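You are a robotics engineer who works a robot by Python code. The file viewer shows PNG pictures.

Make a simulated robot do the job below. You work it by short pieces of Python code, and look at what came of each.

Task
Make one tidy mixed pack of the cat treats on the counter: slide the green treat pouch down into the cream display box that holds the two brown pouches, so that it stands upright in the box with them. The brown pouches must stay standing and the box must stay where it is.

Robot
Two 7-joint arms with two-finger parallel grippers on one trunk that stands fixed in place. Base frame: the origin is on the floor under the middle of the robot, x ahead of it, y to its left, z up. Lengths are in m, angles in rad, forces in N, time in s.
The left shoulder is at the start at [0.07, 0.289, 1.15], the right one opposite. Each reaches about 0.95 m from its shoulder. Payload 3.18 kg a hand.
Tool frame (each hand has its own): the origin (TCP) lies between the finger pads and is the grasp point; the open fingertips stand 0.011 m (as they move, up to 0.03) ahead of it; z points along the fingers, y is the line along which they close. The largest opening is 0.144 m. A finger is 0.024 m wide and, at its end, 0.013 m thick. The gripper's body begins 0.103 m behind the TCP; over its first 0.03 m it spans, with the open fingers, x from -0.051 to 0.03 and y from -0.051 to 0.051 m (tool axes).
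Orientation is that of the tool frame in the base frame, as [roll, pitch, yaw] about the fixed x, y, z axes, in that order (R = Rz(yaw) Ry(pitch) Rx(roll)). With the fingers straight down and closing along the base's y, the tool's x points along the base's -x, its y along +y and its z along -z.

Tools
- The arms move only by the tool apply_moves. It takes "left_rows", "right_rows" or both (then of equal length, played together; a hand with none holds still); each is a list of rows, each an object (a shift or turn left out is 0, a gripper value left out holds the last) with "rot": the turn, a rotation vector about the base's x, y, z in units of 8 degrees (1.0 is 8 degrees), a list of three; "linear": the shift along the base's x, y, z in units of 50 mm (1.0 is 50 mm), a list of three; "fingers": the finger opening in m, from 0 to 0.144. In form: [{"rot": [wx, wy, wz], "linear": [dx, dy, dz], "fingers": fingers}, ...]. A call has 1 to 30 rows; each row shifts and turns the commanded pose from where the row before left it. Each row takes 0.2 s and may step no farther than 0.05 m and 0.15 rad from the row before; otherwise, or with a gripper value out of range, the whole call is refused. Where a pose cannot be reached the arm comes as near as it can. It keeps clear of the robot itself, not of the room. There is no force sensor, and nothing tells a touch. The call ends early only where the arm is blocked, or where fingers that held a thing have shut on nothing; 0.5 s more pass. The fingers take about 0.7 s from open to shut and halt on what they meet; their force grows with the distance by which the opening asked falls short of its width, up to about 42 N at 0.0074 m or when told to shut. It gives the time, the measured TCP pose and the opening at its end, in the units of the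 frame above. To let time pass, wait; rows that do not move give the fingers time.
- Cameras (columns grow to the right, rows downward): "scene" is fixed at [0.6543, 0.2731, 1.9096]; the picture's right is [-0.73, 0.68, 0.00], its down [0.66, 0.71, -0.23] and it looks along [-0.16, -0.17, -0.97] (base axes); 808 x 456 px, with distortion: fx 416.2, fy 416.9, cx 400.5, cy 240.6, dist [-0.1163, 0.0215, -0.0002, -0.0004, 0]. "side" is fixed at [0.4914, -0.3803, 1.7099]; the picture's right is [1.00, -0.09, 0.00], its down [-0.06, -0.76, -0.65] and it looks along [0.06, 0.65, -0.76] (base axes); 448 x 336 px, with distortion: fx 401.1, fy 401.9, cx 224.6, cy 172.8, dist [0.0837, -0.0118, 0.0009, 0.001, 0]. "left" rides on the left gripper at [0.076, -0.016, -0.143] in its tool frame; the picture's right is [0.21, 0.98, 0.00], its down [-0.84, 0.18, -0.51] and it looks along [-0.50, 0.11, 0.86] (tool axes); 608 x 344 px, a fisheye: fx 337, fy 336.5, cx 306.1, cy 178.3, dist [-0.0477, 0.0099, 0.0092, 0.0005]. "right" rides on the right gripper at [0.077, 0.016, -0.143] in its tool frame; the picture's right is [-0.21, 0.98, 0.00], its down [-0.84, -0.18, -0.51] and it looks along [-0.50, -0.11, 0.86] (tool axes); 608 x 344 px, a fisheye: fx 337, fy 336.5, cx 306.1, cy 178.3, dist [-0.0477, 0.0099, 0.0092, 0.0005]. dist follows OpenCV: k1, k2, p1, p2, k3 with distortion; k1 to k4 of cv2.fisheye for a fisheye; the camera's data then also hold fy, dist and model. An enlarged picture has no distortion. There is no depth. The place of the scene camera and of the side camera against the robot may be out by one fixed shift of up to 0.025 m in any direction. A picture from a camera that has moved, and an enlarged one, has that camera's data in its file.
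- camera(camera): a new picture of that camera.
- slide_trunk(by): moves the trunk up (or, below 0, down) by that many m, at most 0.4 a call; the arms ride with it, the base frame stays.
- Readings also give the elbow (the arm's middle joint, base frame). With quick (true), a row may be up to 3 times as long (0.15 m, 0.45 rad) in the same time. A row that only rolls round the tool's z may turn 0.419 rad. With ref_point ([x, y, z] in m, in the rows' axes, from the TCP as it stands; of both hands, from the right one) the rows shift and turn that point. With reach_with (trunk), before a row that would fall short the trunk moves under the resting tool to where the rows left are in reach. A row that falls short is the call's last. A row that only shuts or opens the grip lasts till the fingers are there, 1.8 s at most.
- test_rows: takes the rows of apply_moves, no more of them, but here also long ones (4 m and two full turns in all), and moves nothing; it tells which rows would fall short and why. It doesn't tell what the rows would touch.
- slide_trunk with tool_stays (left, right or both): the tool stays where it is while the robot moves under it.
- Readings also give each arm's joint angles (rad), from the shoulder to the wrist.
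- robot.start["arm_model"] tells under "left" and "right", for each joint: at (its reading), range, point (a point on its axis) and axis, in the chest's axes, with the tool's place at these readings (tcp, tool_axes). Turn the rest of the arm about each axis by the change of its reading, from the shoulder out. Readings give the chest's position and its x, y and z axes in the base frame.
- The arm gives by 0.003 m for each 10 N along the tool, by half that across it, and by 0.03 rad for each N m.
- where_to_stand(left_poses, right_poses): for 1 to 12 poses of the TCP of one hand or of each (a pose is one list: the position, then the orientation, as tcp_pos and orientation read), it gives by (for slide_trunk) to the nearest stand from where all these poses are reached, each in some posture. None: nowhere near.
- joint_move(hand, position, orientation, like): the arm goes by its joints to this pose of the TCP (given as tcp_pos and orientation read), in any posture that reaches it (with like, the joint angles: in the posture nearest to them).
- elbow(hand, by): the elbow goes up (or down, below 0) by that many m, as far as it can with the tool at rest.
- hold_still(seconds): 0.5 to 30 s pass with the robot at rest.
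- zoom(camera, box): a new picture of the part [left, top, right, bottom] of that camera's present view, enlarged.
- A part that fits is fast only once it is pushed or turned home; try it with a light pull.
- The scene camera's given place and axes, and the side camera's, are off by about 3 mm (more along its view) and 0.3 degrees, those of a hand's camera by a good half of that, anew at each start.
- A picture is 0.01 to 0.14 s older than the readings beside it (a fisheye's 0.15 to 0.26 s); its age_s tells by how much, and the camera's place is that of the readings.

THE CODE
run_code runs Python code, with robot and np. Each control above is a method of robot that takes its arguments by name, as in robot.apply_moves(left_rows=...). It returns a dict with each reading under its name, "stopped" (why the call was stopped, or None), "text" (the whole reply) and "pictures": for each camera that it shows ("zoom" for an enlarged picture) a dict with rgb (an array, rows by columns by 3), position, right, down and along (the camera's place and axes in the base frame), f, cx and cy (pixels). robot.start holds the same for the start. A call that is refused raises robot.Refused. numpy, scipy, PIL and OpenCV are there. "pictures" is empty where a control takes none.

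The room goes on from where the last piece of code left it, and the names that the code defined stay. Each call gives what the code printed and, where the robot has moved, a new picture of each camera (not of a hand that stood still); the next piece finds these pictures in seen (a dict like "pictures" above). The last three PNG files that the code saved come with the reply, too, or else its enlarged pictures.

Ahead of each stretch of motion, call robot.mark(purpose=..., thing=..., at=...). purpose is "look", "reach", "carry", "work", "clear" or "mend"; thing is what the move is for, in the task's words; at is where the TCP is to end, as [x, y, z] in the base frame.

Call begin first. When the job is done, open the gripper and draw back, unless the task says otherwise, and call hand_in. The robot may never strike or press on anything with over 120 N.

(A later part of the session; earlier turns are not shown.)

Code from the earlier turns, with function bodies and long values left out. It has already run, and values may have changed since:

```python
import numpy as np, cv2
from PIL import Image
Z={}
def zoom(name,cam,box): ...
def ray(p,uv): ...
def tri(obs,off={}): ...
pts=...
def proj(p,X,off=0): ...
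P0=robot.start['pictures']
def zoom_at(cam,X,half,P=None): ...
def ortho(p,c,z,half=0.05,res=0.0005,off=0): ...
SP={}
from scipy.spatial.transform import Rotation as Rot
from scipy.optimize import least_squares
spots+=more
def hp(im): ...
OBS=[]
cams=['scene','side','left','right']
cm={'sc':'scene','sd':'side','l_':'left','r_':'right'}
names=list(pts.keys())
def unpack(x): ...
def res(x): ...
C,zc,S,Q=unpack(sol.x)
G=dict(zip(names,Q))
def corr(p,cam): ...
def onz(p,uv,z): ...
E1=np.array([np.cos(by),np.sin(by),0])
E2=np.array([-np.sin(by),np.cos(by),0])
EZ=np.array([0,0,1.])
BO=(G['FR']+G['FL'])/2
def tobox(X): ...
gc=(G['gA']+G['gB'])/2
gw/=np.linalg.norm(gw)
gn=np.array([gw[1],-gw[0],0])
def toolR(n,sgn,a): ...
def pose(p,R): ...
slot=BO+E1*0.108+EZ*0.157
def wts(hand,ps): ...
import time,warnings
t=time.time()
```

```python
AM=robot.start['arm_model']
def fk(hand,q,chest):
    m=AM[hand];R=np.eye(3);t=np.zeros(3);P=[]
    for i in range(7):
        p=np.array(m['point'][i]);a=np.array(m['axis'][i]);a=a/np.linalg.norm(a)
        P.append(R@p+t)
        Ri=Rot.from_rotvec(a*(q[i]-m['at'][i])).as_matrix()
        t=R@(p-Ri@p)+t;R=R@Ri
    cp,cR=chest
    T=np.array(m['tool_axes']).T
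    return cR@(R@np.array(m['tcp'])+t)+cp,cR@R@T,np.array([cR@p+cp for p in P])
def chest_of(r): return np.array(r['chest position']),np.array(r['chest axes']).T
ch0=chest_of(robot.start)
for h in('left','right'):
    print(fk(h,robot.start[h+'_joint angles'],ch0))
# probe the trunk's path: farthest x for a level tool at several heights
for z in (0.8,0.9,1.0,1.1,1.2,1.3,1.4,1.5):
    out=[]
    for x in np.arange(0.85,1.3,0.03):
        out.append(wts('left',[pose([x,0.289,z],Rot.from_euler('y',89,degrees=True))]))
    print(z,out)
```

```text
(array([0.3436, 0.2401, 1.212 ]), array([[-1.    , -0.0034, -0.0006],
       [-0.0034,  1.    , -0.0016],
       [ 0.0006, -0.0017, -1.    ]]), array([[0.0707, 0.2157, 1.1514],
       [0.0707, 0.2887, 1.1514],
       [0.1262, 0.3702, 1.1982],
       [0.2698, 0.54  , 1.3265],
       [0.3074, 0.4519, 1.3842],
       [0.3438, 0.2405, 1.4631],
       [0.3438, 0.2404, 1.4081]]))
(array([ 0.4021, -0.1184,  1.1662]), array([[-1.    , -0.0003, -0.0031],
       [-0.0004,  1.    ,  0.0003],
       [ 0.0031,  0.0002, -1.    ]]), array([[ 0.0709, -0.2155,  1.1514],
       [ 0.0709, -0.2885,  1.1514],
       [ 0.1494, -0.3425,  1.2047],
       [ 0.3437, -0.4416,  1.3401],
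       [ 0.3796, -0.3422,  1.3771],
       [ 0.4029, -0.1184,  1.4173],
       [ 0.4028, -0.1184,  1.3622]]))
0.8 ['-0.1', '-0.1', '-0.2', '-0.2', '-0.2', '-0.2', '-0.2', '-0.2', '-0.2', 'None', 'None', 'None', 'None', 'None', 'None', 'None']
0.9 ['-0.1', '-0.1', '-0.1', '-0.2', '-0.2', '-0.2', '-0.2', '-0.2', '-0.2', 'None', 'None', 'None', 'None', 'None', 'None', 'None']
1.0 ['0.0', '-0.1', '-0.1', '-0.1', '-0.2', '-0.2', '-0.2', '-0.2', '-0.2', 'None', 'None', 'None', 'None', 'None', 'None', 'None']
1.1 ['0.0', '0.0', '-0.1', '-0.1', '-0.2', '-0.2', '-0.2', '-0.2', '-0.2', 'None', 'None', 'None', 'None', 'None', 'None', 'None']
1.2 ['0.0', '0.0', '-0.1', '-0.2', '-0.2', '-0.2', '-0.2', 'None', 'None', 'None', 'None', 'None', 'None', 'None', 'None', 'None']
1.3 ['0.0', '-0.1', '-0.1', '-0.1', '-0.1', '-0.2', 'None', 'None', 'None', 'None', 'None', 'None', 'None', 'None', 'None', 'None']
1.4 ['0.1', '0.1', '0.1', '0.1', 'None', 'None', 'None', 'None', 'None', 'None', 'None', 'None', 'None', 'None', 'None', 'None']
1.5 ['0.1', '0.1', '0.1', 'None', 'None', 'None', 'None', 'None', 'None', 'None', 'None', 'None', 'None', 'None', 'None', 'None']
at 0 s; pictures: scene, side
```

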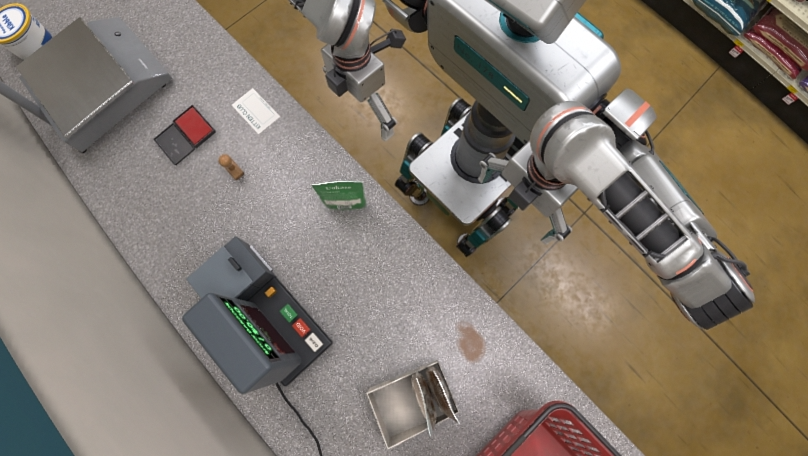

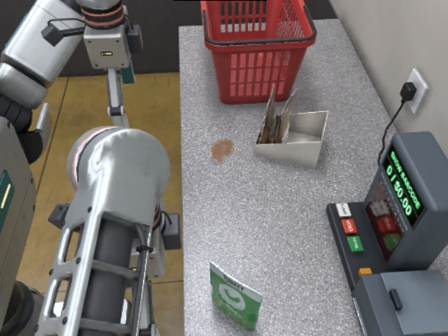

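```python
ps=corr(Z['sd_g'],'side');pr=corr(Z['r_g'],'right');pc=corr(Z['sc_g'],'scene');pl=corr(Z['l_g'],'left')
g0=np.array([gc[0],gc[1],zc])
def togreen(X): return np.array([(X-g0)@gn,(X-g0)@gw,X[2]-zc])
def tri2(obs):
    A=np.zeros((3,3));b=np.zeros(3);R=[]
    for p,uv in obs:
        o,d=ray(p,uv); M=np.eye(3)-np.outer(d,d);A+=M;b+=M@o;R.append((o,M))
    X=np.linalg.solve(A,b)
    return X,[round(float(np.linalg.norm(M@(X-o))),4) for o,M in R]
for a,b in zip([(139,203),(163,227),(187,248),(215,270),(248,285)],[(262,125),(230,155),(202,190),(177,222),(160,262)]):
    X,e=tri2([(ps,a),(pr,b)]);print(togreen(X),e)
ws=np.arange(0.07,-0.07,-0.0004);hs=np.arange(0.165,-0.01,-0.0004)
WW,HH=np.meshgrid(ws,hs)
def face(p,d):
    X=g0+WW[...,None]*gw+HH[...,None]*EZ+(np.zeros_like(WW)+d)[...,None]*gn
    uv=proj(p,X.reshape(-1,3)).astype(np.float32)
    return cv2.remap(p['rgb'],uv[:,0].reshape(WW.shape),uv[:,1].reshape(WW.shape),cv2.INTER_LINEAR)
ds=np.arange(-0.03,0.012,0.0005);sc=[]
for d in ds:
    a=face(ps,d)[...,0].astype(np.float32);b=face(pr,d)[...,0].astype(np.float32)
    f=lambda x:cv2.GaussianBlur(x,(0,0),9)
    a=a-cv2.GaussianBlur(a,(0,0),6);b=b-cv2.GaussianBlur(b,(0,0),6)
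    sc.append(f(a*b)/np.sqrt(f(a*a)*f(b*b)+20))
sc=np.array(sc);D=ds[sc.argmax(0)];Cf=sc.max(0)
print('      ',[round(w,3) for w in np.arange(0.05,-0.051,-0.01)])
for h in [0.154,0.145,0.135,0.125,0.115,0.1,0.085,0.07,0.055,0.04,0.03,0.02,0.01]:
    i=np.abs(hs-h).argmin()
    print(h,' '.join(('%6.1f'%(1000*D[i,np.abs(ws-w).argmin()]) if Cf[i,np.abs(ws-w).argmin()]>0.6 else '     .') for w in np.arange(0.05,-0.051,-0.01)))
im=np.hstack([face(ps,0),face(pr,0),face(pc,0)])
Image.fromarray(im).save('t.png')
for uv in [(222,163),(300,153),(350,146),(400,143),(450,142),(500,144),(550,146)]:
    print(togreen(onz(pc,uv,1.0637)))
print('back silhouette')
for uv in [(320,310),(350,319),(400,322),(450,323),(500,322),(540,318),(570,305),(579,280)]:
    print(togreen(onz(pc,uv,zc+0.004)),togreen(onz(pc,uv,zc+0.015)))
```

```text
[-0.0133  0.0343  0.0303] [0.0003, 0.0003]
[-0.0158  0.0177  0.0279] [0.0, 0.0]
[-0.0184  0.0011  0.0306] [0.0001, 0.0001]
[-0.0188 -0.016   0.0288] [0.0001, 0.0001]
[-0.0161 -0.0338  0.0309] [0.0002, 0.0002]
       [np.float64(0.05), np.float64(0.04), np.float64(0.03), np.float64(0.02), np.float64(0.01), np.float64(-0.0), np.float64(-0.01), np.float64(-0.02), np.float64(-0.03), np.float64(-0.04), np.float64(-0.05)]
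0.154   -1.5   -2.5   -3.5   -5.0      .   -5.5   -4.5   -4.5   -3.0   -2.0      .
0.145      .   -2.5   -4.5   -5.0   -5.5   -5.5   -5.0   -4.5   -4.5   -1.0      .
0.135      .   -4.0   -5.0   -5.5   -6.0   -6.0   -5.5   -5.5   -5.5   -5.0      .
0.125      .   -4.5   -5.0   -6.0   -6.5   -6.5   -6.0   -5.5   -5.5   -5.0   -3.0
0.115   -2.0      .   -7.0   -7.5   -6.5   -6.5   -6.5   -7.5   -8.5      .   -4.5
0.1   -2.5      .   -6.5   -9.5  -10.0  -10.0   -9.0  -10.0  -10.0      .   -6.0
0.085   -2.0      .   -9.0  -10.0  -11.0  -10.5  -10.5  -11.0  -12.0      .   -6.0
0.07   -2.0      .  -11.0      .  -12.0  -12.5  -13.0  -13.5      .      .      .
0.055      .      .  -11.5    7.0  -13.5      .  -16.0  -16.5  -15.5   -2.5   -3.0
0.04    0.0      .      .  -16.0  -15.5  -17.5  -18.0      .      .      .   -6.5
0.03   -2.0  -12.5  -14.5  -16.5  -17.5  -18.5  -19.5  -18.0  -16.0  -16.5      .
0.02      .      .      .  -17.0      .      .      .      .      .      .      .
0.01   -3.0      .      .      .      .      .      .      .      .      .      .
[-0.0003 -0.0552  0.1545]
[-0.0024 -0.0289  0.1545]
[-0.004  -0.012   0.1545]
[-0.0041  0.0049  0.1545]
[-0.0035  0.0218  0.1545]
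[-0.0019  0.0387  0.1545]
[-0.0002  0.0555  0.1545]
back silhouette
[ 0.0038 -0.0484  0.004 ] [ 0.0075 -0.0465  0.015 ]
[ 0.0082 -0.0367  0.004 ] [ 0.0118 -0.035   0.015 ]
[ 0.0105 -0.0172  0.004 ] [ 0.0141 -0.0157  0.015 ]
[0.012  0.0024 0.004 ] [0.0155 0.0037 0.015 ]
[0.0127 0.0219 0.004 ] [0.0162 0.023  0.015 ]
[0.0119 0.0376 0.004 ] [0.0154 0.0385 0.015 ]
[0.0072 0.0495 0.004 ] [0.0108 0.0503 0.015 ]
[-0.0029  0.0534  0.004 ] [0.0008 0.0542 0.015 ]
at 0 s; pictures: t.png
```

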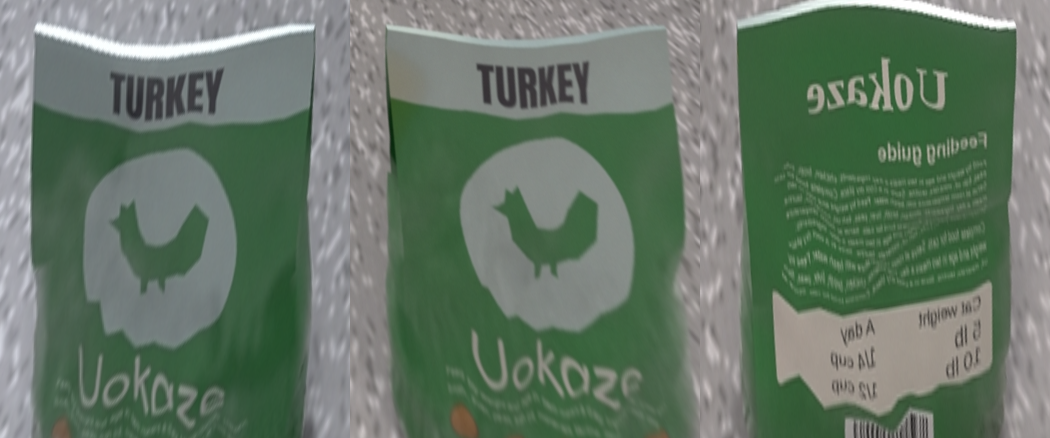

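```python
def ik(hand,p,R,q0,chest,w=0.002):
    rng=np.array(AM[hand]['range']);q0=np.clip(q0,rng[:,0]+1e-3,rng[:,1]-1e-3)
    def f(q):
        a,b,_=fk(hand,q,chest)
        return np.concatenate([a-p,0.3*Rot.from_matrix(b@R.as_matrix().T).as_rotvec(),w*(q-q0)])
    s=least_squares(f,q0,bounds=(rng[:,0],rng[:,1]))
    return s.x,np.linalg.norm(s.fun[:6])
def cur(r,h): return np.array(r[h+'_tcp_pos']),Rot.from_euler('xyz',r[h+'_orientation'])
def row(p0,R0,p1,R1,f=None):
    d={'linear':[float(v) for v in (p1-p0)/0.05],'rot':[float(v) for v in (R1*R0.inv()).as_rotvec()/np.radians(8)]}
    if f is not None:d['fingers']=float(f)
    return d
pL,RL=cur(robot.start,'left');pR,RR=cur(robot.start,'right')
def keys(sgn,a):
    A=np.radians(a)
    Rg=toolR(-gn,sgn,A);Rp=toolR(E1,sgn,A)
    g=gc-gn*0.004+gw*0.011-EZ*0.003
    s=BO+E1*0.108-E2*0.011+EZ*0.154
    return [(pL,RL),(g+EZ*0.05+gw*0.04,Rg),(g,Rg),(g+EZ*0.06,Rg),(s+EZ*0.11,Rp),(s,Rp)]
for sgn in (1,-1):
    for a in (45,55):
        K=keys(sgn,a);q=np.array(robot.start['left_joint angles'])
        print('---',sgn,a)
        for (p0,R0),(p1,R1) in zip(K[:-1],K[1:]):
            em=0
            for t in np.linspace(0,1,9)[1:]:
                q,e=ik('left',p0+(p1-p0)*t,Rot.from_rotvec((R1*R0.inv()).as_rotvec()*t)*R0,q,ch0);em=max(em,e)
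            print(q,round(em,4),fk('left',q,ch0)[2][3])
        rows=[row(*k0,*k1) for k0,k1 in zip(K[:-1],K[1:])]
        rr=[{'linear':[0,-3,0]}]+[{'linear':[0,0,0]}]*(len(rows)-1)
        try: print(robot.test_rows(left_rows=rows,right_rows=rr)['text'])
        except robot.Refused as e: print('ref',e)
```

```text
--- 1 45
[ 1.715   0.3467 -1.1823  2.174  -2.5916  1.8448  0.4978] 0.0 [0.4219 0.3852 1.1797]
[ 1.6209  0.3015 -1.2659  2.0913 -2.6876  1.7468  0.5025] 0.0 [0.4272 0.3684 1.1439]
[ 1.7253  0.2805 -1.19    2.0316 -2.5841  1.8042  0.4451] 0.0 [0.4272 0.3616 1.1834]
[ 2.0871  0.3113 -1.805   0.9596 -2.8623  2.3581  0.7653] 0.0 [0.3987 0.3713 1.2895]
[ 1.9336  0.3849 -1.8043  1.1288 -2.8623  2.2608  1.0077] 0.0 [0.4091 0.3972 1.2359]
every row is in reach
--- 1 55
[ 1.6386  0.3925 -1.1954  2.2993 -2.7841  1.7769  0.5899] 0.0 [0.4183 0.4011 1.1526]
[ 1.5785  0.3601 -1.3206  2.2067 -2.8623  1.6333  0.6435] 0.0 [0.4213 0.3887 1.1277]
[ 1.6833  0.3409 -1.2321  2.162  -2.7341  1.685   0.5891] 0.0 [0.4234 0.3827 1.1671]
[ 2.1276  0.2924 -1.9621  1.0659 -2.8601  2.316   0.895 ] 0.0 [0.3958 0.366  1.299 ]
[ 1.9837  0.3362 -1.9865  1.1876 -2.8622  2.2312  1.1316] 0.0 [0.4102 0.3819 1.2489]
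every row is in reach
--- -1 45
[ 1.9217  0.404  -1.3814  2.1739 -2.392   1.5802 -2.4444] 0.0 [0.4049 0.4036 1.2441]
[ 1.8296  0.3427 -1.4666  2.0913 -2.5014  1.5031 -2.4251] 0.0 [0.4188 0.3818 1.2114]
[ 1.9221  0.335  -1.3872  2.0315 -2.3745  1.5489 -2.5048] 0.0 [0.4118 0.3794 1.2458]
[ 2.1538  0.2908 -1.96    0.9597 -2.6452  2.2403 -2.2729] 0.0 [0.3919 0.3654 1.3075]
[ 1.9937  0.368  -1.9238  1.1289 -2.704   2.1672 -2.0488] 0.0 [0.4059 0.3924 1.2531]
every row is in reach
--- -1 55
[ 1.875   0.4515 -1.414   2.2993 -2.6183  1.5232 -2.3013] 0.0 [0.4034 0.4198 1.2262]
[ 1.7764  0.3896 -1.5039  2.2066 -2.7456  1.4508 -2.2806] 0.0 [0.417  0.3981 1.1911]
[ 1.8723  0.3859 -1.4126  2.1619 -2.5909  1.4794 -2.3524] 0.0 [0.4113 0.3971 1.2269]
[ 2.145   0.2852 -1.9994  1.0659 -2.8059  2.2851 -2.2178] 0.0 [0.3941 0.3639 1.3038]
[ 1.9837  0.3362 -1.9864  1.1876 -2.8623  2.2313 -2.0102] 0.0 [0.4102 0.3819 1.2489]
every row is in reach
at 0 s; pictures: scene, side
```

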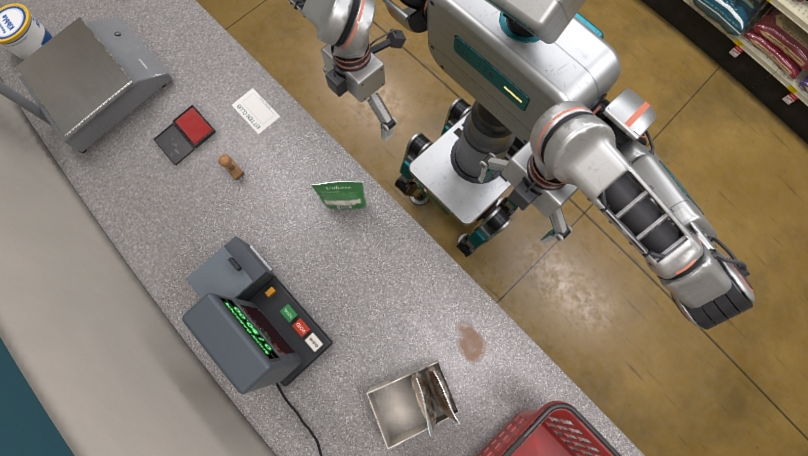

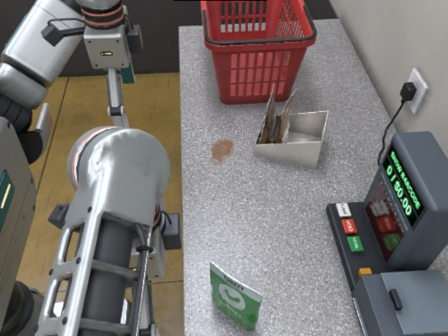

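```python
def keys2(sgn,a,s0):
    A=np.radians(a)
    Rg=toolR(gn,sgn,A);Rp=toolR(E1,sgn,A)
    g=gc-gn*0.004+gw*s0-EZ*0.003
    s=BO+E1*0.108+E2*s0+EZ*0.154
    return [(pL,RL),(g+EZ*0.04+gw*0.04,Rg),(g,Rg),(g+EZ*0.03+gw*0.01,Rg),(s+EZ*0.10,Rp),(s,Rp)]
for sgn in (-1,):
  for s0 in (-0.005,0.01):
    for a in (10,15,20,25,30):
        K=keys2(sgn,a,s0);q=np.array(robot.start['left_joint angles'])
        print('---',sgn,a,s0)
        for i,((p0,R0),(p1,R1)) in enumerate(zip(K[:-1],K[1:])):
            em=0
            for t in np.linspace(0,1,9)[1:]:
                q,e=ik('left',p0+(p1-p0)*t,Rot.from_rotvec((R1*R0.inv()).as_rotvec()*t)*R0,q,ch0);em=max(em,e)
            if i in(1,3,4):print(q,round(em,4),fk('left',q,ch0)[2][3])
        rows=[row(*k0,*k1) for k0,k1 in zip(K[:-1],K[1:])]
        rr=[{'linear':[0,-3,0]}]+[{'linear':[0,0,0]}]*(len(rows)-1)
        try: print(robot.test_rows(left_rows=rows,right_rows=rr)['text'])
        except robot.Refused as e: print('ref',e)
```

```text
--- -1 10 -0.005
[ 1.908  -0.2022 -1.4498  0.941  -2.3069  2.4819 -0.4763] 0.0 [0.4101 0.1853 1.2383]
[ 2.077   0.1376 -1.9833  0.1811 -2.1699  2.3066 -2.8124] 0.0083 [0.4101 0.3103 1.2848]
[ 1.9888  0.3607 -1.8523  0.6487 -2.1441  2.0869 -2.4104] 0.0048 [0.4067 0.3891 1.2538]
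left hand would fall short: row 4 (row 4: the arm is stretched; short by 0.023 m and 0.052 rad; another posture of the arm reaches the last pose; with reach_with the robot looks for a place from which the rows are in reach)
--- -1 15 -0.005
[ 1.9458 -0.2825 -1.5474  0.7722 -2.2878  2.5785 -0.644 ] 0.0 [0.3983 0.1573 1.2455]
[ 2.0818  0.1233 -2.0108  0.2129 -2.1878  2.2693 -2.764 ] 0.0007 [0.41   0.3055 1.2858]
[ 2.0046  0.3793 -1.8719  0.7548 -2.1897  2.0579 -2.3198] 0.0 [0.4033 0.3958 1.2579]
left hand would fall short: row 2, 3 (row 2: the arm would meet the robot's body; short by 0.01 m and 0.0 rad; another posture of the arm reaches the last pose; with reach_with the robot looks for a place from which the rows are in reach)
--- -1 20 -0.005
[ 1.9865 -0.3982 -1.7242  0.5451 -2.2546  2.7159 -0.8961] 0.0 [0.3795 0.1191 1.2481]
[ 2.1365  0.2209 -2.0174  0.5013 -2.1855  2.1895 -2.5518] 0.0 [0.3992 0.341  1.3024]
[ 2.0287  0.3842 -1.9245  0.8415 -2.2068  2.0226 -2.2341] 0.0 [0.4005 0.398  1.2642]
left hand would fall short: row 1, 2, 3, 4 (row 1: the arm would meet the robot's body; short by 0.013 m and 0.105 rad; another posture of the arm reaches the last pose; with reach_with the robot looks for a place from which the rows are in reach)
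--- -1 25 -0.005
[ 1.9776 -0.4014 -1.7463  0.536  -2.3598  2.8623 -1.0327] 0.0148 [0.3801 0.1182 1.2445]
[ 2.1967  0.2331 -2.1656  0.6424 -2.058   2.0829 -2.4083] 0.0011 [0.3905 0.3477 1.3178]
[ 2.0977  0.3591 -2.0979  0.9151 -2.0899  1.9195 -2.1203] 0.0 [0.3957 0.3914 1.283 ]
left hand would fall short: row 1, 2, 3, 4 (row 1: the arm would meet the robot's body; short by 0.048 m and 0.349 rad; another posture of the arm reaches the last pose; with reach_with the robot looks for a place from which the rows are in reach)
--- -1 30 -0.005
[ 2.0074 -0.4014 -1.8831  0.5532 -2.2082  2.8623 -1.0454] 0.0306 [0.3789 0.1192 1.2499]
[ 2.2563  0.2157 -2.3165  0.748  -1.939   1.9753 -2.2874] 0.0177 [0.3824 0.3443 1.3337]
[ 2.1642  0.3142 -2.268   0.9784 -1.9791  1.8162 -2.0139] 0.0 [0.3912 0.3785 1.302 ]
left hand would fall short: row 1, 2, 3, 4 (row 1: the arm would meet the robot's body; short by 0.068 m and 0.489 rad; another posture of the arm reaches the last pose; with reach_with the robot looks for a place from which the rows are in reach)
--- -1 10 0.01
[ 1.8955 -0.1527 -1.4286  1.0457 -2.3092  2.4889 -0.4217] 0.0 [0.4156 0.2028 1.2357]
[ 2.0749  0.1559 -1.9834  0.1799 -2.1606  2.2815 -2.8154] 0.013 [0.41   0.317  1.2839]
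[ 1.9842  0.3389 -1.8836  0.5639 -2.1168  2.0755 -2.4688] 0.0095 [0.4094 0.3817 1.252 ]
left hand would fall short: row 4 (row 4: the arm is stretched; short by 0.038 m and 0.087 rad; another posture of the arm reaches the last pose; with reach_with the robot looks for a place from which the rows are in reach)
--- -1 15 0.01
[ 1.9309 -0.2202 -1.5106  0.901  -2.2945  2.5783 -0.5685] 0.0 [0.4066 0.1788 1.2437]
[ 2.0738  0.1294 -2.0126  0.183  -2.1821  2.2481 -2.7849] 0.005 [0.411  0.3077 1.283 ]
[ 1.9997  0.3691 -1.8887  0.692  -2.1741  2.0441 -2.365 ] 0.0016 [0.405  0.3924 1.2561]
left hand would fall short: row 4 (row 4: the arm is stretched; short by 0.013 m and 0.035 rad; another posture of the arm reaches the last pose; with reach_with the robot looks for a place from which the rows are in reach)
--- -1 20 0.01
[ 1.9714 -0.3062 -1.6383  0.7289 -2.2694  2.6864 -0.7604] 0.0 [0.3936 0.1493 1.2502]
[ 2.113   0.1906 -2.0309  0.3884 -2.1838  2.185  -2.6273] 0.0001 [0.4041 0.3302 1.2949]
[ 2.0216  0.3814 -1.9313  0.7911 -2.2005  2.0096 -2.273 ] 0.0 [0.4017 0.3971 1.2617]
left hand would fall short: row 2, 3, 4 (row 2: the arm would meet the robot's body; short by 0.029 m and 0.0 rad; another posture of the arm reaches the last pose; with reach_with the robot looks for a place from which the rows are in reach)
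--- -1 25 0.01
[ 1.9999 -0.4014 -1.8101  0.5514 -2.2854  2.8623 -1.0327] 0.0032 [0.3787 0.1186 1.2496]
[ 2.1641  0.2348 -2.1118  0.5765 -2.1294  2.1032 -2.4689] 0.0 [0.3952 0.3474 1.3086]
[ 2.0654  0.3736 -2.0399  0.8731 -2.1589  1.9455 -2.1725] 0.0 [0.398  0.3957 1.2734]
left hand would fall short: row 1, 2, 3, 4 (row 1: the arm would meet the robot's body; short by 0.026 m and 0.175 rad; another posture of the arm reaches the last pose; with reach_with the robot looks for a place from which the rows are in reach)
--- -1 30 0.01
[ 2.0289 -0.4014 -1.9396  0.5732 -2.1421  2.8623 -1.0464] 0.0193 [0.3775 0.1197 1.2551]
[ 2.2328  0.224  -2.2954  0.6995 -1.971   1.9814 -2.3302] 0.0078 [0.386  0.3468 1.3266]
[ 2.1439  0.3292 -2.2448  0.9427 -2.0095  1.8228 -2.0519] 0.0 [0.3928 0.3833 1.2954]
left hand would fall short: row 1, 2, 3, 4 (row 1: the arm would meet the robot's body; short by 0.059 m and 0.436 rad; another posture of the arm reaches the last pose; with reach_with the robot looks for a place from which the rows are in reach)
at 0 s; pictures: scene, side
```

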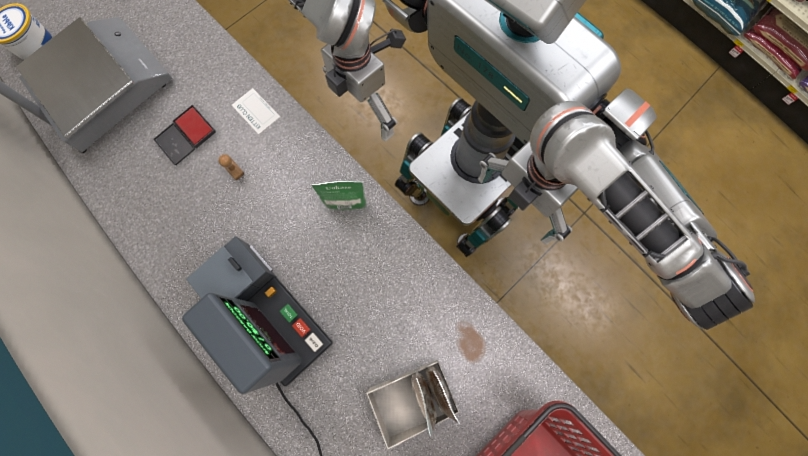

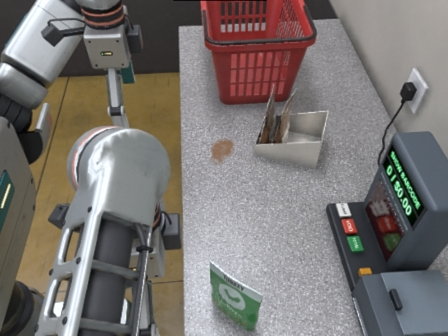

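```python
sc0=corr(P0['scene'],'scene');sd0=corr(P0['side'],'side')
for n,a,b in [('keypad corner',(333,342),(327,206)),('display front-left',(298,357),(379,167)),('display top-left',(279,361),(393,135)),('display back-left',(243,393),(431,132))]:
    print(n,*tri2([(sc0,a),(sd0,b)]))
from scipy.interpolate import CubicSpline
def bez(P,t):
    P=[np.array(p,float) for p in P]
    while len(P)>1:P=[a+(b-a)*t for a,b in zip(P[:-1],P[1:])]
    return P[0]
def ease(n,r0=3,r1=3):
    v=np.array([min(1,(i+0.7)/r0,(n-i-0.3)/r1) for i in range(n)]);return np.cumsum(v)/v.sum()
def slerp(R0,R1,t): return Rot.from_rotvec((R1*R0.inv()).as_rotvec()*t)*R0
def mkrows(start,poses,fs=None):
    out=[];p0,R0=start
    for i,(p,R) in enumerate(poses):
        out.append(row(p0,R0,p,R,None if fs is None else fs[i]));p0,R0=p,R
    return out
def lim(rows): return max(np.linalg.norm(r['linear'])*0.05 for r in rows),max(np.linalg.norm(r['rot'])*np.radians(8) for r in rows)
A=np.radians(12);s0=0.002
Rg=toolR(gn,-1,A);Rp=toolR(E1,-1,A)
g=gc-gn*0.004+gw*s0-EZ*0.006
pre=g+EZ*0.05+gw*0.004
app=[(bez([pL,[0.47,0.14,1.21],pre+EZ*0.06+gw*0.01+gn*0.03,pre],t),slerp(RL,Rg,t)) for t in ease(20)]
fin=BO+E1*0.108+E2*s0+EZ*(g[2]-zc+0.002)
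def ins(h,lean): return fin+EZ*h,Rot.from_rotvec(-E2*np.radians(lean))*Rp
rest=[(g,Rg),(g+EZ*0.04+gw*0.005,Rg),(fin+EZ*0.125-E2*0.15,ins(0,10)[1]),ins(0.12,10),ins(0.06,5),ins(0,0),(fin+EZ*0.05-E2*0.04,Rp)]
rows=mkrows((pL,RL),app+rest,[max(0.05,0.144-0.007*(i+1)) for i in range(20)]+[None]*len(rest))
print(lim(rows[:20]))
print(robot.test_rows(left_rows=rows)['text'])
q=np.array(robot.start['left_joint angles'])
for p,R in app+rest:
    q,e=ik('left',p,R,q,ch0);print(p,q,round(e,4))
```

```text
keypad corner [0.7781 0.1615 0.9275] [0.0014, 0.0014]
display front-left [0.8409 0.1471 1.0799] [0.0133, 0.0133]
display top-left [0.8453 0.1442 1.1735] [0.0073, 0.0073]
display back-left [0.9232 0.1449 1.174 ] [0.0021, 0.0021]
(np.float64(0.027850773401538954), np.float64(0.14035038488312945))
every row is in reach
[0.3485 0.236  1.211 ] [ 2.36    0.828  -1.39    2.0408 -1.766   2.4787 -2.6735] 0.0
[0.3605 0.2258 1.2107] [ 2.3478  0.7878 -1.3991  2.0084 -1.7884  2.4731 -2.594 ] 0.0
[0.3788 0.2087 1.2096] [ 2.3285  0.7224 -1.4121  1.9545 -1.8234  2.4671 -2.4693] 0.0
[0.3979 0.1885 1.2077] [ 2.3077  0.6485 -1.4256  1.891  -1.8615  2.4642 -2.3337] 0.0
[0.4158 0.1675 1.205 ] [ 2.2877  0.5738 -1.4386  1.8234 -1.8984  2.4651 -2.2021] 0.0
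[0.4324 0.1458 1.2017] [ 2.2686  0.4987 -1.4511  1.7516 -1.9341  2.4692 -2.075 ] 0.0
[0.4478 0.1238 1.1976] [ 2.2503  0.4239 -1.4632  1.6758 -1.9685  2.4763 -1.9526] 0.0
[0.4618 0.1017 1.1928] [ 2.2327  0.3496 -1.4749  1.5963 -2.0015  2.4859 -1.8348] 0.0
[0.4745 0.0798 1.1875] [ 2.2156  0.2764 -1.4861  1.5136 -2.0331  2.4974 -1.7213] 0.0
[0.4858 0.0583 1.1815] [ 2.1988  0.2047 -1.4968  1.4283 -2.0632  2.5105 -1.6118] 0.0
[0.4958 0.0375 1.1749] [ 2.1821  0.1349 -1.5067  1.3413 -2.092   2.5249 -1.5056] 0.0
[0.5044 0.0177 1.1678] [ 2.1652  0.0676 -1.5156  1.254  -2.1197  2.54   -1.4019] 0.0
[ 0.5115 -0.0009  1.1601] [ 2.1478  0.0037 -1.5229  1.1679 -2.1466  2.5557 -1.2993] 0.0
[ 0.5173 -0.018   1.152 ] [ 2.1294 -0.056  -1.5281  1.0852 -2.173   2.5712 -1.1965] 0.0
[ 0.5216 -0.0334  1.1433] [ 2.1096 -0.1099 -1.53    1.009  -2.1995  2.5861 -1.091 ] 0.0
[ 0.5244 -0.0467  1.1343] [ 2.0878 -0.1563 -1.5271  0.9434 -2.2265  2.5995 -0.9802] 0.0
[ 0.5257 -0.0577  1.1248] [ 2.063  -0.1926 -1.5176  0.8934 -2.255   2.6108 -0.8604] 0.0
[ 0.5256 -0.0654  1.1159] [ 2.0375 -0.2147 -1.5016  0.8664 -2.2826  2.6186 -0.742 ] 0.0
[ 0.5249 -0.0692  1.1101] [ 2.0195 -0.2227 -1.4876  0.8599 -2.3012  2.6224 -0.6614] 0.0
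[ 0.5245 -0.0704  1.1077] [ 2.0116 -0.2246 -1.4809  0.8598 -2.3092  2.6237 -0.6268] 0.0
[ 0.5276 -0.073   1.0577] [ 1.8963 -0.2056 -1.445   0.9374 -2.353   2.5454 -0.5213] 0.0
[ 0.5237 -0.0698  1.0977] [ 1.9859 -0.2128 -1.4674  0.8927 -2.3185  2.6074 -0.5941] 0.0
[0.6977 0.2378 1.1847] [ 2.1645  0.3697 -1.6642  1.052  -2.2526  2.2157 -2.0624] 0.0
[0.7525 0.3774 1.1797] [ 2.1279  0.4011 -1.7308  0.6734 -2.2498  2.1294 -2.4274] 0.0
[0.7525 0.3774 1.1197] [ 2.0474  0.402  -1.7514  0.7013 -2.2547  2.1191 -2.4056] 0.0
[0.7525 0.3774 1.0597] [ 1.9606  0.3745 -1.7754  0.6709 -2.2583  2.106  -2.409 ] 0.0
[0.7379 0.3402 1.1097] [ 2.0486  0.3292 -1.8041  0.6951 -2.2575  2.2131 -2.4175] 0.0
at 0 s; pictures: scene, side
```

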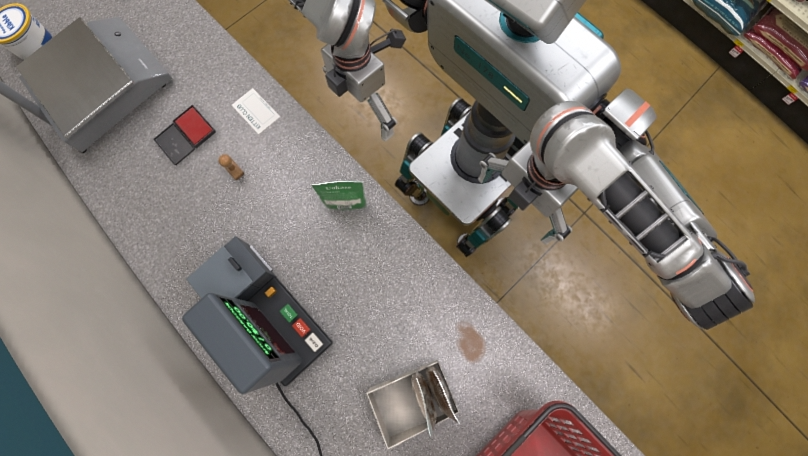

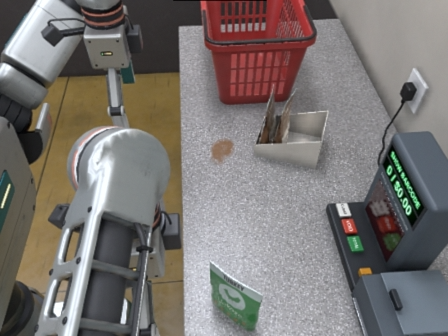

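```python
robot.mark(purpose='reach',thing='green treat pouch',at=[float(v) for v in g])
r=robot.apply_moves(left_rows=rows[:20])
print(r['text'])
p,R=cur(r,'left');print(p-pre,np.degrees((R*Rg.inv()).as_rotvec()))
```

```text
time: 4.5
left_tcp_pos: [0.5248, -0.0701, 1.1099]
left_orientation: [-3.141, 0.213, -0.699]
left_finger_gap: 0.0502
left_joint angles: [2.046, -0.225, -1.538, 0.85, -2.208, 2.573, -0.6]
left_elbow: [0.3912, 0.1777, 1.2795]
right_tcp_pos: [0.4012, -0.1186, 1.1662]
right_orientation: [3.141, -0.001, 3.141]
right_finger_gap: 0.1438
right_joint angles: [2.269, 0.517, -1.477, 1.901, -1.703, 2.176, -2.436]
right_elbow: [0.3423, -0.4414, 1.338]
left joints allow a turn about the tool's z of: [0.0, -3.84]
trunk travel left (down, up): [-0.232, 0.137]
chest position: [0.051, 0.0002, 1.153]
chest axes: [[0.9951, 0.0, -0.0986], [0.0, 1.0, 0.0001], [0.0986, -0.0001, 0.9951]]
[0.0003 0.0003 0.0022] [0.1568 0.1347 0.0636]
at 5 s; pictures: scene, left, side
```

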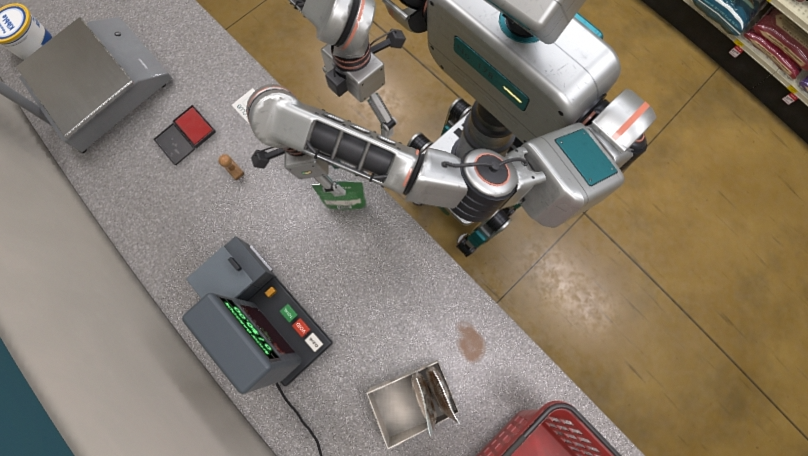

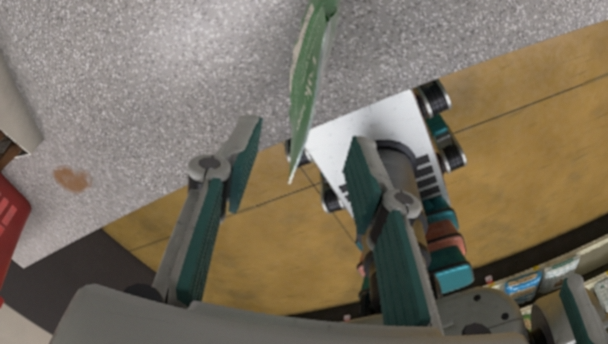

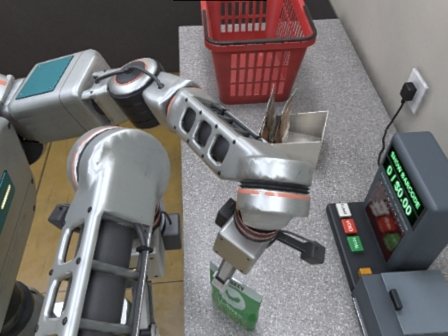

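```python
def show(p,ptsl,name,scale=1):
    im=np.ascontiguousarray(p['rgb']).copy()
    if scale!=1: im=cv2.resize(im,None,fx=scale,fy=scale,interpolation=cv2.INTER_CUBIC)
    for X in ptsl:
        u,v=proj(p,X)[0];cv2.circle(im,(int(round((u+.5)*scale-.5)),int(round((v+.5)*scale-.5))),3,(255,0,0),1)
    Image.fromarray(im).save(name)
zl=robot.zoom(camera='left',box=[200,0,410,210])['pictures']['zoom']
top=[G['gA'],G['gB'],gc-gn*0.004,gc-gn*0.003+gw*0.028,gc-gn*0.0025-gw*0.028]
tips=[p+R.apply([a,b,0.028]) for a in(-0.012,0.012) for b in(-0.025,0.025)]
show(zl,top+tips,'a.png')
zr=corr(robot.zoom(camera='right',box=[270,130,470,330])['pictures']['zoom'],'right')
show(zr,top+tips,'b.png')
```

```text
at 5 s; pictures: a.png, b.png
```

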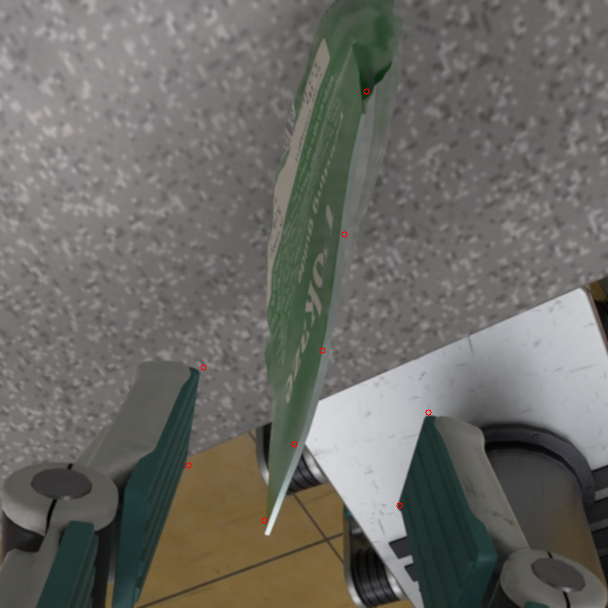

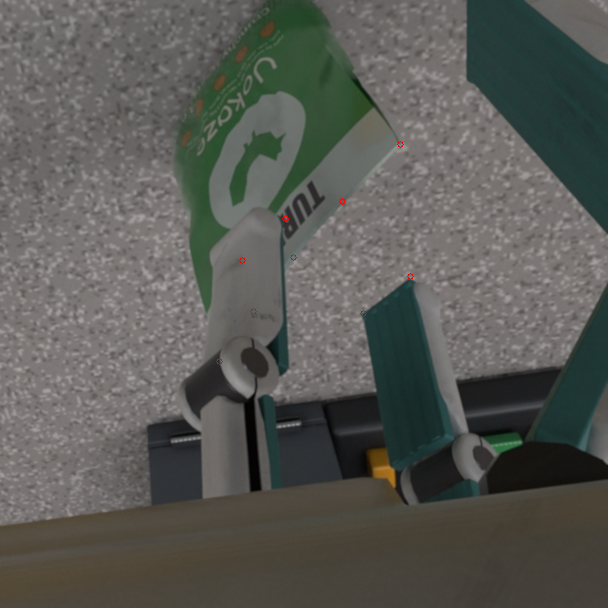

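```python
r1=robot.camera(camera='left');print(r1['text'])
P1={'left':r1['pictures']['left']}
print({k:v for k,v in zl.items() if k!='rgb'})
print(p+R.apply([0.076,-0.016,-0.143]))
OBS2=[(i,c,c,np.array(P0[c]['position']),X) for i,c,X in OBS]
VIEW={c:(c,np.stack([P0[c]['right'],P0[c]['down'],P0[c]['along']],1)) for c in cams}
def addview(name,cam,P):
    VIEW[name]=(cam,np.stack([P['right'],P['down'],P['along']],1))
    for i,s in enumerate(spots):
        if (np.array([s[0],s[1],0.905])-P['position'])@P['along']<0.03: continue
        pz=zoom_at(cam,[s[0],s[1],0.905],60,{cam:P})
        if pz is None: continue
        ref=hp(ortho(SP[s,'scene'],s,0.905,half=0.02))
        im=hp(ortho(pz,s,0.905,half=0.045))
        m=cv2.matchTemplate(im,ref,cv2.TM_CCOEFF_NORMED)
        a,b=np.unravel_index(m.argmax(),m.shape)
        d=(np.array([a,b])-(np.array(m.shape)-1)/2)*0.0005
        print(s,m.max(),d)
        if m.max()>0.5: OBS2.append((i,cam,name,np.array(pz['position']),np.array([s[0]+d[0],s[1]+d[1],0.905])))
addview('left1','left',P1['left'])
Image.fromarray(zl['rgb'][60:180,310:430]).resize((720,720),Image.BICUBIC).save('a.png')
Image.fromarray(zr['rgb'][180:360,270:450]).resize((720,720),Image.BICUBIC).save('b.png')
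```

```text
taken
{'position': array([ 0.6156, -0.1255,  1.2325]), 'right': array([-0.4728, -0.88  , -0.0446]), 'down': array([-0.6648,  0.3231,  0.6735]), 'along': array([-0.5783,  0.348 , -0.7378]), 'f': 831.3, 'cx': 307.4, 'cy': 521.6, 'age_s': 0.201}
[ 0.615  -0.1252  1.2336]
(0.5, 0.2) 0.96088266 [-0.008 -0.004]
(0.62, 0.2) 0.9689296 [-0.006  -0.0035]
(0.52, 0.42) 0.9285686 [-0.009  0.   ]
(0.5, -0.17) 0.96097016 [-0.006 -0.011]
(0.52, 0.08) 0.9531476 [-0.007 -0.006]
(0.68, 0.12) 0.966653 [-0.0045 -0.0045]
(0.7, 0.25) 0.95303816 [-0.005 -0.002]
(0.49, 0.3) 0.9476423 [-0.009 -0.002]
(0.6, 0.3) 0.9341403 [-0.007  -0.0015]
(0.58, 0.52) 0.9358258 [-0.0085  0.002 ]
(0.6, 0.02) 0.9399568 [-0.0055 -0.007 ]
(0.76, 0.24) 0.96091384 [-0.0035 -0.002 ]
(0.48, 0.14) 0.83181137 [-0.008 -0.005]
at 5 s; pictures: a.png, b.png
```

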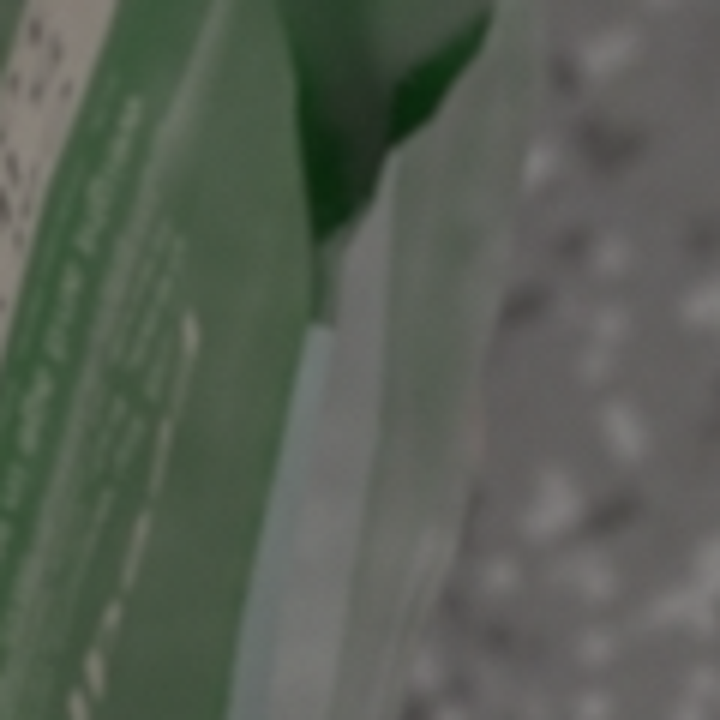

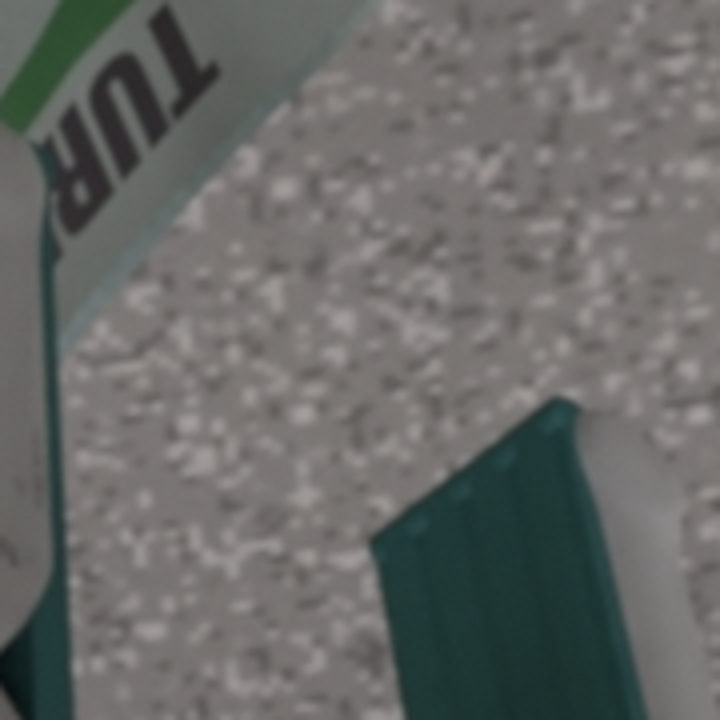

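```python
Z['l1']=zl
PT={n:[(cm[zn[:2]],Z[zn],uv) for zn,uv in pts[n]] for n in names}
PT['gA'].append(('left1',zl,(267.5,534)));PT['gB'].append(('left1',zl,(363,113.7)))
PT['gB'].append(('left',Z['l_g'],(151,461)))
PT['BR'].append(('right',Z['r_box'],(289,510)));PT['BL'].append(('right',Z['r_box'],(532,540)));PT['FR'].append(('right',Z['r_box'],(440,111)))
def bundle():
    global CV,G2,zc2,CM
    views=list(VIEW);nm=list(PT)
    def un(x):
        M={c:x[6*i:6*i+6] for i,c in enumerate(cams)};k=24
        V={v:x[k+6*i:k+6*i+6] for i,v in enumerate(views)};k+=6*len(views)
        return M,V,x[k],x[k+1:k+1+2*len(spots)].reshape(-1,2),x[k+1+2*len(spots):].reshape(-1,3)
    def cv(M,V):
        out={}
        for v in views:
            c,B=VIEW[v];out[v]=(B@M[c][:3]+V[v][:3],Rot.from_rotvec(B@M[c][3:]+V[v][3:]).as_matrix())
        return out
    rays=[(j,v,*ray(P,uv)) for j,n in enumerate(nm) for v,P,uv in PT[n]]
    def f(x):
        M,V,z,S,Q=un(x);r=[];cc=cv(M,V)
        for c in cams:
            fx=c in('scene','side')
            r+=list(M[c][:3]/(0.012 if fx else 0.0018));r+=list(M[c][3:]/np.radians(0.3 if fx else 0.18))
        for v in views:
            fx=VIEW[v][0] in('scene','side')
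            r+=list(V[v][:3]/(1e-5 if fx else 0.0006));r+=list(V[v][3:]/(1e-5 if fx else 0.002))
        for i,c,v,o,X in OBS2:
            d=X-o;d=cc[v][1]@d/np.linalg.norm(d);w=np.array([*S[i],z])-o-cc[v][0];r+=list((w-d*(w@d))/0.0004)
        for j,v,o,d in rays:
            d=cc[v][1]@d;w=Q[j]-o-cc[v][0];r+=list((w-d*(w@d))/0.0007)
        return np.array(r)
    x0=np.concatenate([np.zeros(24+6*len(views)),[0.909],np.array(spots).ravel(),np.concatenate([tri2([(P,uv) for v,P,uv in PT[n]])[0] for n in nm])])
    s=least_squares(f,x0,loss='soft_l1',x_scale='jac')
    M,V,z,S,Q=un(s.x);CV=cv(M,V);G2=dict(zip(nm,Q));zc2=z;CM=M
    print(M,V,z,np.abs(s.fun).max(),sep='\n')
    for n in nm: print(n,G2[n],G2[n]-G.get(n,G2[n]))
bundle()
def corr2(p,view=None,cam=None):
    q=dict(p)
    if view: t,Rm=CV[view]
    else:
        B=np.stack([p['right'],p['down'],p['along']],1);t=B@CM[cam][:3];Rm=Rot.from_rotvec(B@CM[cam][3:]).as_matrix()
    q['position']=np.array(p['position'])+t
    for k in('right','down','along'): q[k]=Rm@np.array(p[k])
    return q
```

```text
{'scene': array([-0.0048, -0.0087,  0.0001,  0.0017, -0.0002,  0.0038]), 'side': array([-0.0061,  0.0025, -0.0068, -0.0001, -0.0021, -0.0043]), 'left': array([ 0.0002, -0.0008,  0.0002,  0.0006, -0.0005,  0.0011]), 'right': array([ 0.0013, -0.0005, -0.0012,  0.0008,  0.0007, -0.0023])}
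{'scene': array([-0., -0.,  0., -0.,  0., -0.]), 'side': array([-0., -0.,  0., -0., -0.,  0.]), 'left': array([ 0.    , -0.    , -0.0002,  0.0002,  0.0006,  0.0022]), 'right': array([-0.0001,  0.0001,  0.0001, -0.0001,  0.0003,  0.0009]), 'left1': array([ 0.0001, -0.0001,  0.0001,  0.0001,  0.0004, -0.0077])}
0.9115665816168471
3.8264232352170593
gA [ 0.4873 -0.0341  1.0655] [-0.0019  0.0013  0.0017]
gB [ 0.572  -0.1051  1.0647] [-0.0022  0.002   0.0011]
FR [0.626  0.3581 0.9514] [-0.003  -0.0006  0.002 ]
FL [0.6699 0.4702 0.9507] [-0.0037 -0.0012  0.0021]
BR [0.7811 0.298  1.0114] [-0.0041  0.0006  0.0011]
BL [0.8244 0.4096 1.0108] [-0.0047 -0.0004  0.0021]
b1L [0.6818 0.4611 1.066 ] [-0.0037 -0.0009  0.0014]
b2L [0.7377 0.4379 1.0672] [-0.004  -0.0007  0.0014]
b1R [0.649  0.3545 1.0687] [-0.0033 -0.0004  0.0014]
FRb [0.626  0.3588 0.9116] [-0.0033 -0.0006  0.0024]
BRb [0.7821 0.297  0.9117] [-0.004   0.0001  0.0024]
at 5 s; pictures: none, as the robot has not moved
```

```python
gc2=(G2['gA']+G2['gB'])/2
g=gc2-gn*0.004+gw*0.002-EZ*0.0065
print(g)
cmd=(pre,Rg)
poses=[(pre+(g-pre)*t,Rg) for t in ease(5,2,2.5)]
rows=mkrows(cmd,poses,[0.05,0.044,0.036,0.03,0.024])+[{'fingers':0.0}]
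t=robot.test_rows(left_rows=rows)['text'];print(t)
if t.startswith('every'):
    robot.mark(purpose='reach',thing='green treat pouch',at=[float(v) for v in g])
    r=robot.apply_moves(left_rows=rows);cmd=poses[-1]
    print(r['text'])
    p,R=cur(r,'left');print(p-g,np.degrees((R*Rg.inv()).as_rotvec()))
    rgrasp=r
    zl2=robot.zoom(camera='left',box=[170,60,450,340])['pictures']['zoom']
    zr2=robot.zoom(camera='right',box=[290,105,460,275])['pictures']['zoom']
    zc2_=robot.zoom(camera='scene',box=[295,160,385,230])['pictures']['zoom']
```

```text
[ 0.5255 -0.0714  1.0586]
every row is in reach
time: 6.4
left_tcp_pos: [0.5262, -0.0703, 1.0579]
left_orientation: [3.141, 0.213, -0.705]
left_finger_gap: 0.0011
left_joint angles: [1.936, -0.195, -1.51, 0.951, -2.229, 2.478, -0.476]
left_elbow: [0.4111, 0.1893, 1.2456]
right_tcp_pos: [0.4013, -0.1185, 1.1662]
right_orientation: [3.141, -0.001, 3.141]
right_finger_gap: 0.1438
right_joint angles: [2.269, 0.517, -1.477, 1.901, -1.703, 2.176, -2.436]
right_elbow: [0.3423, -0.4414, 1.338]
left joints allow a turn about the tool's z of: [1.396, -3.665]
trunk travel left (down, up): [-0.232, 0.137]
chest position: [0.0511, 0.0003, 1.1529]
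chest axes: [[0.9951, 0.0, -0.0987], [0.0, 1.0, 0.0], [0.0987, 0.0, 0.9951]]
[ 0.0007  0.0011 -0.0007] [ 0.1065  0.1771 -0.266 ]
at 8 s; pictures: scene, left, side, 440_zoom.png, 441_zoom.png, 442_zoom.png
```

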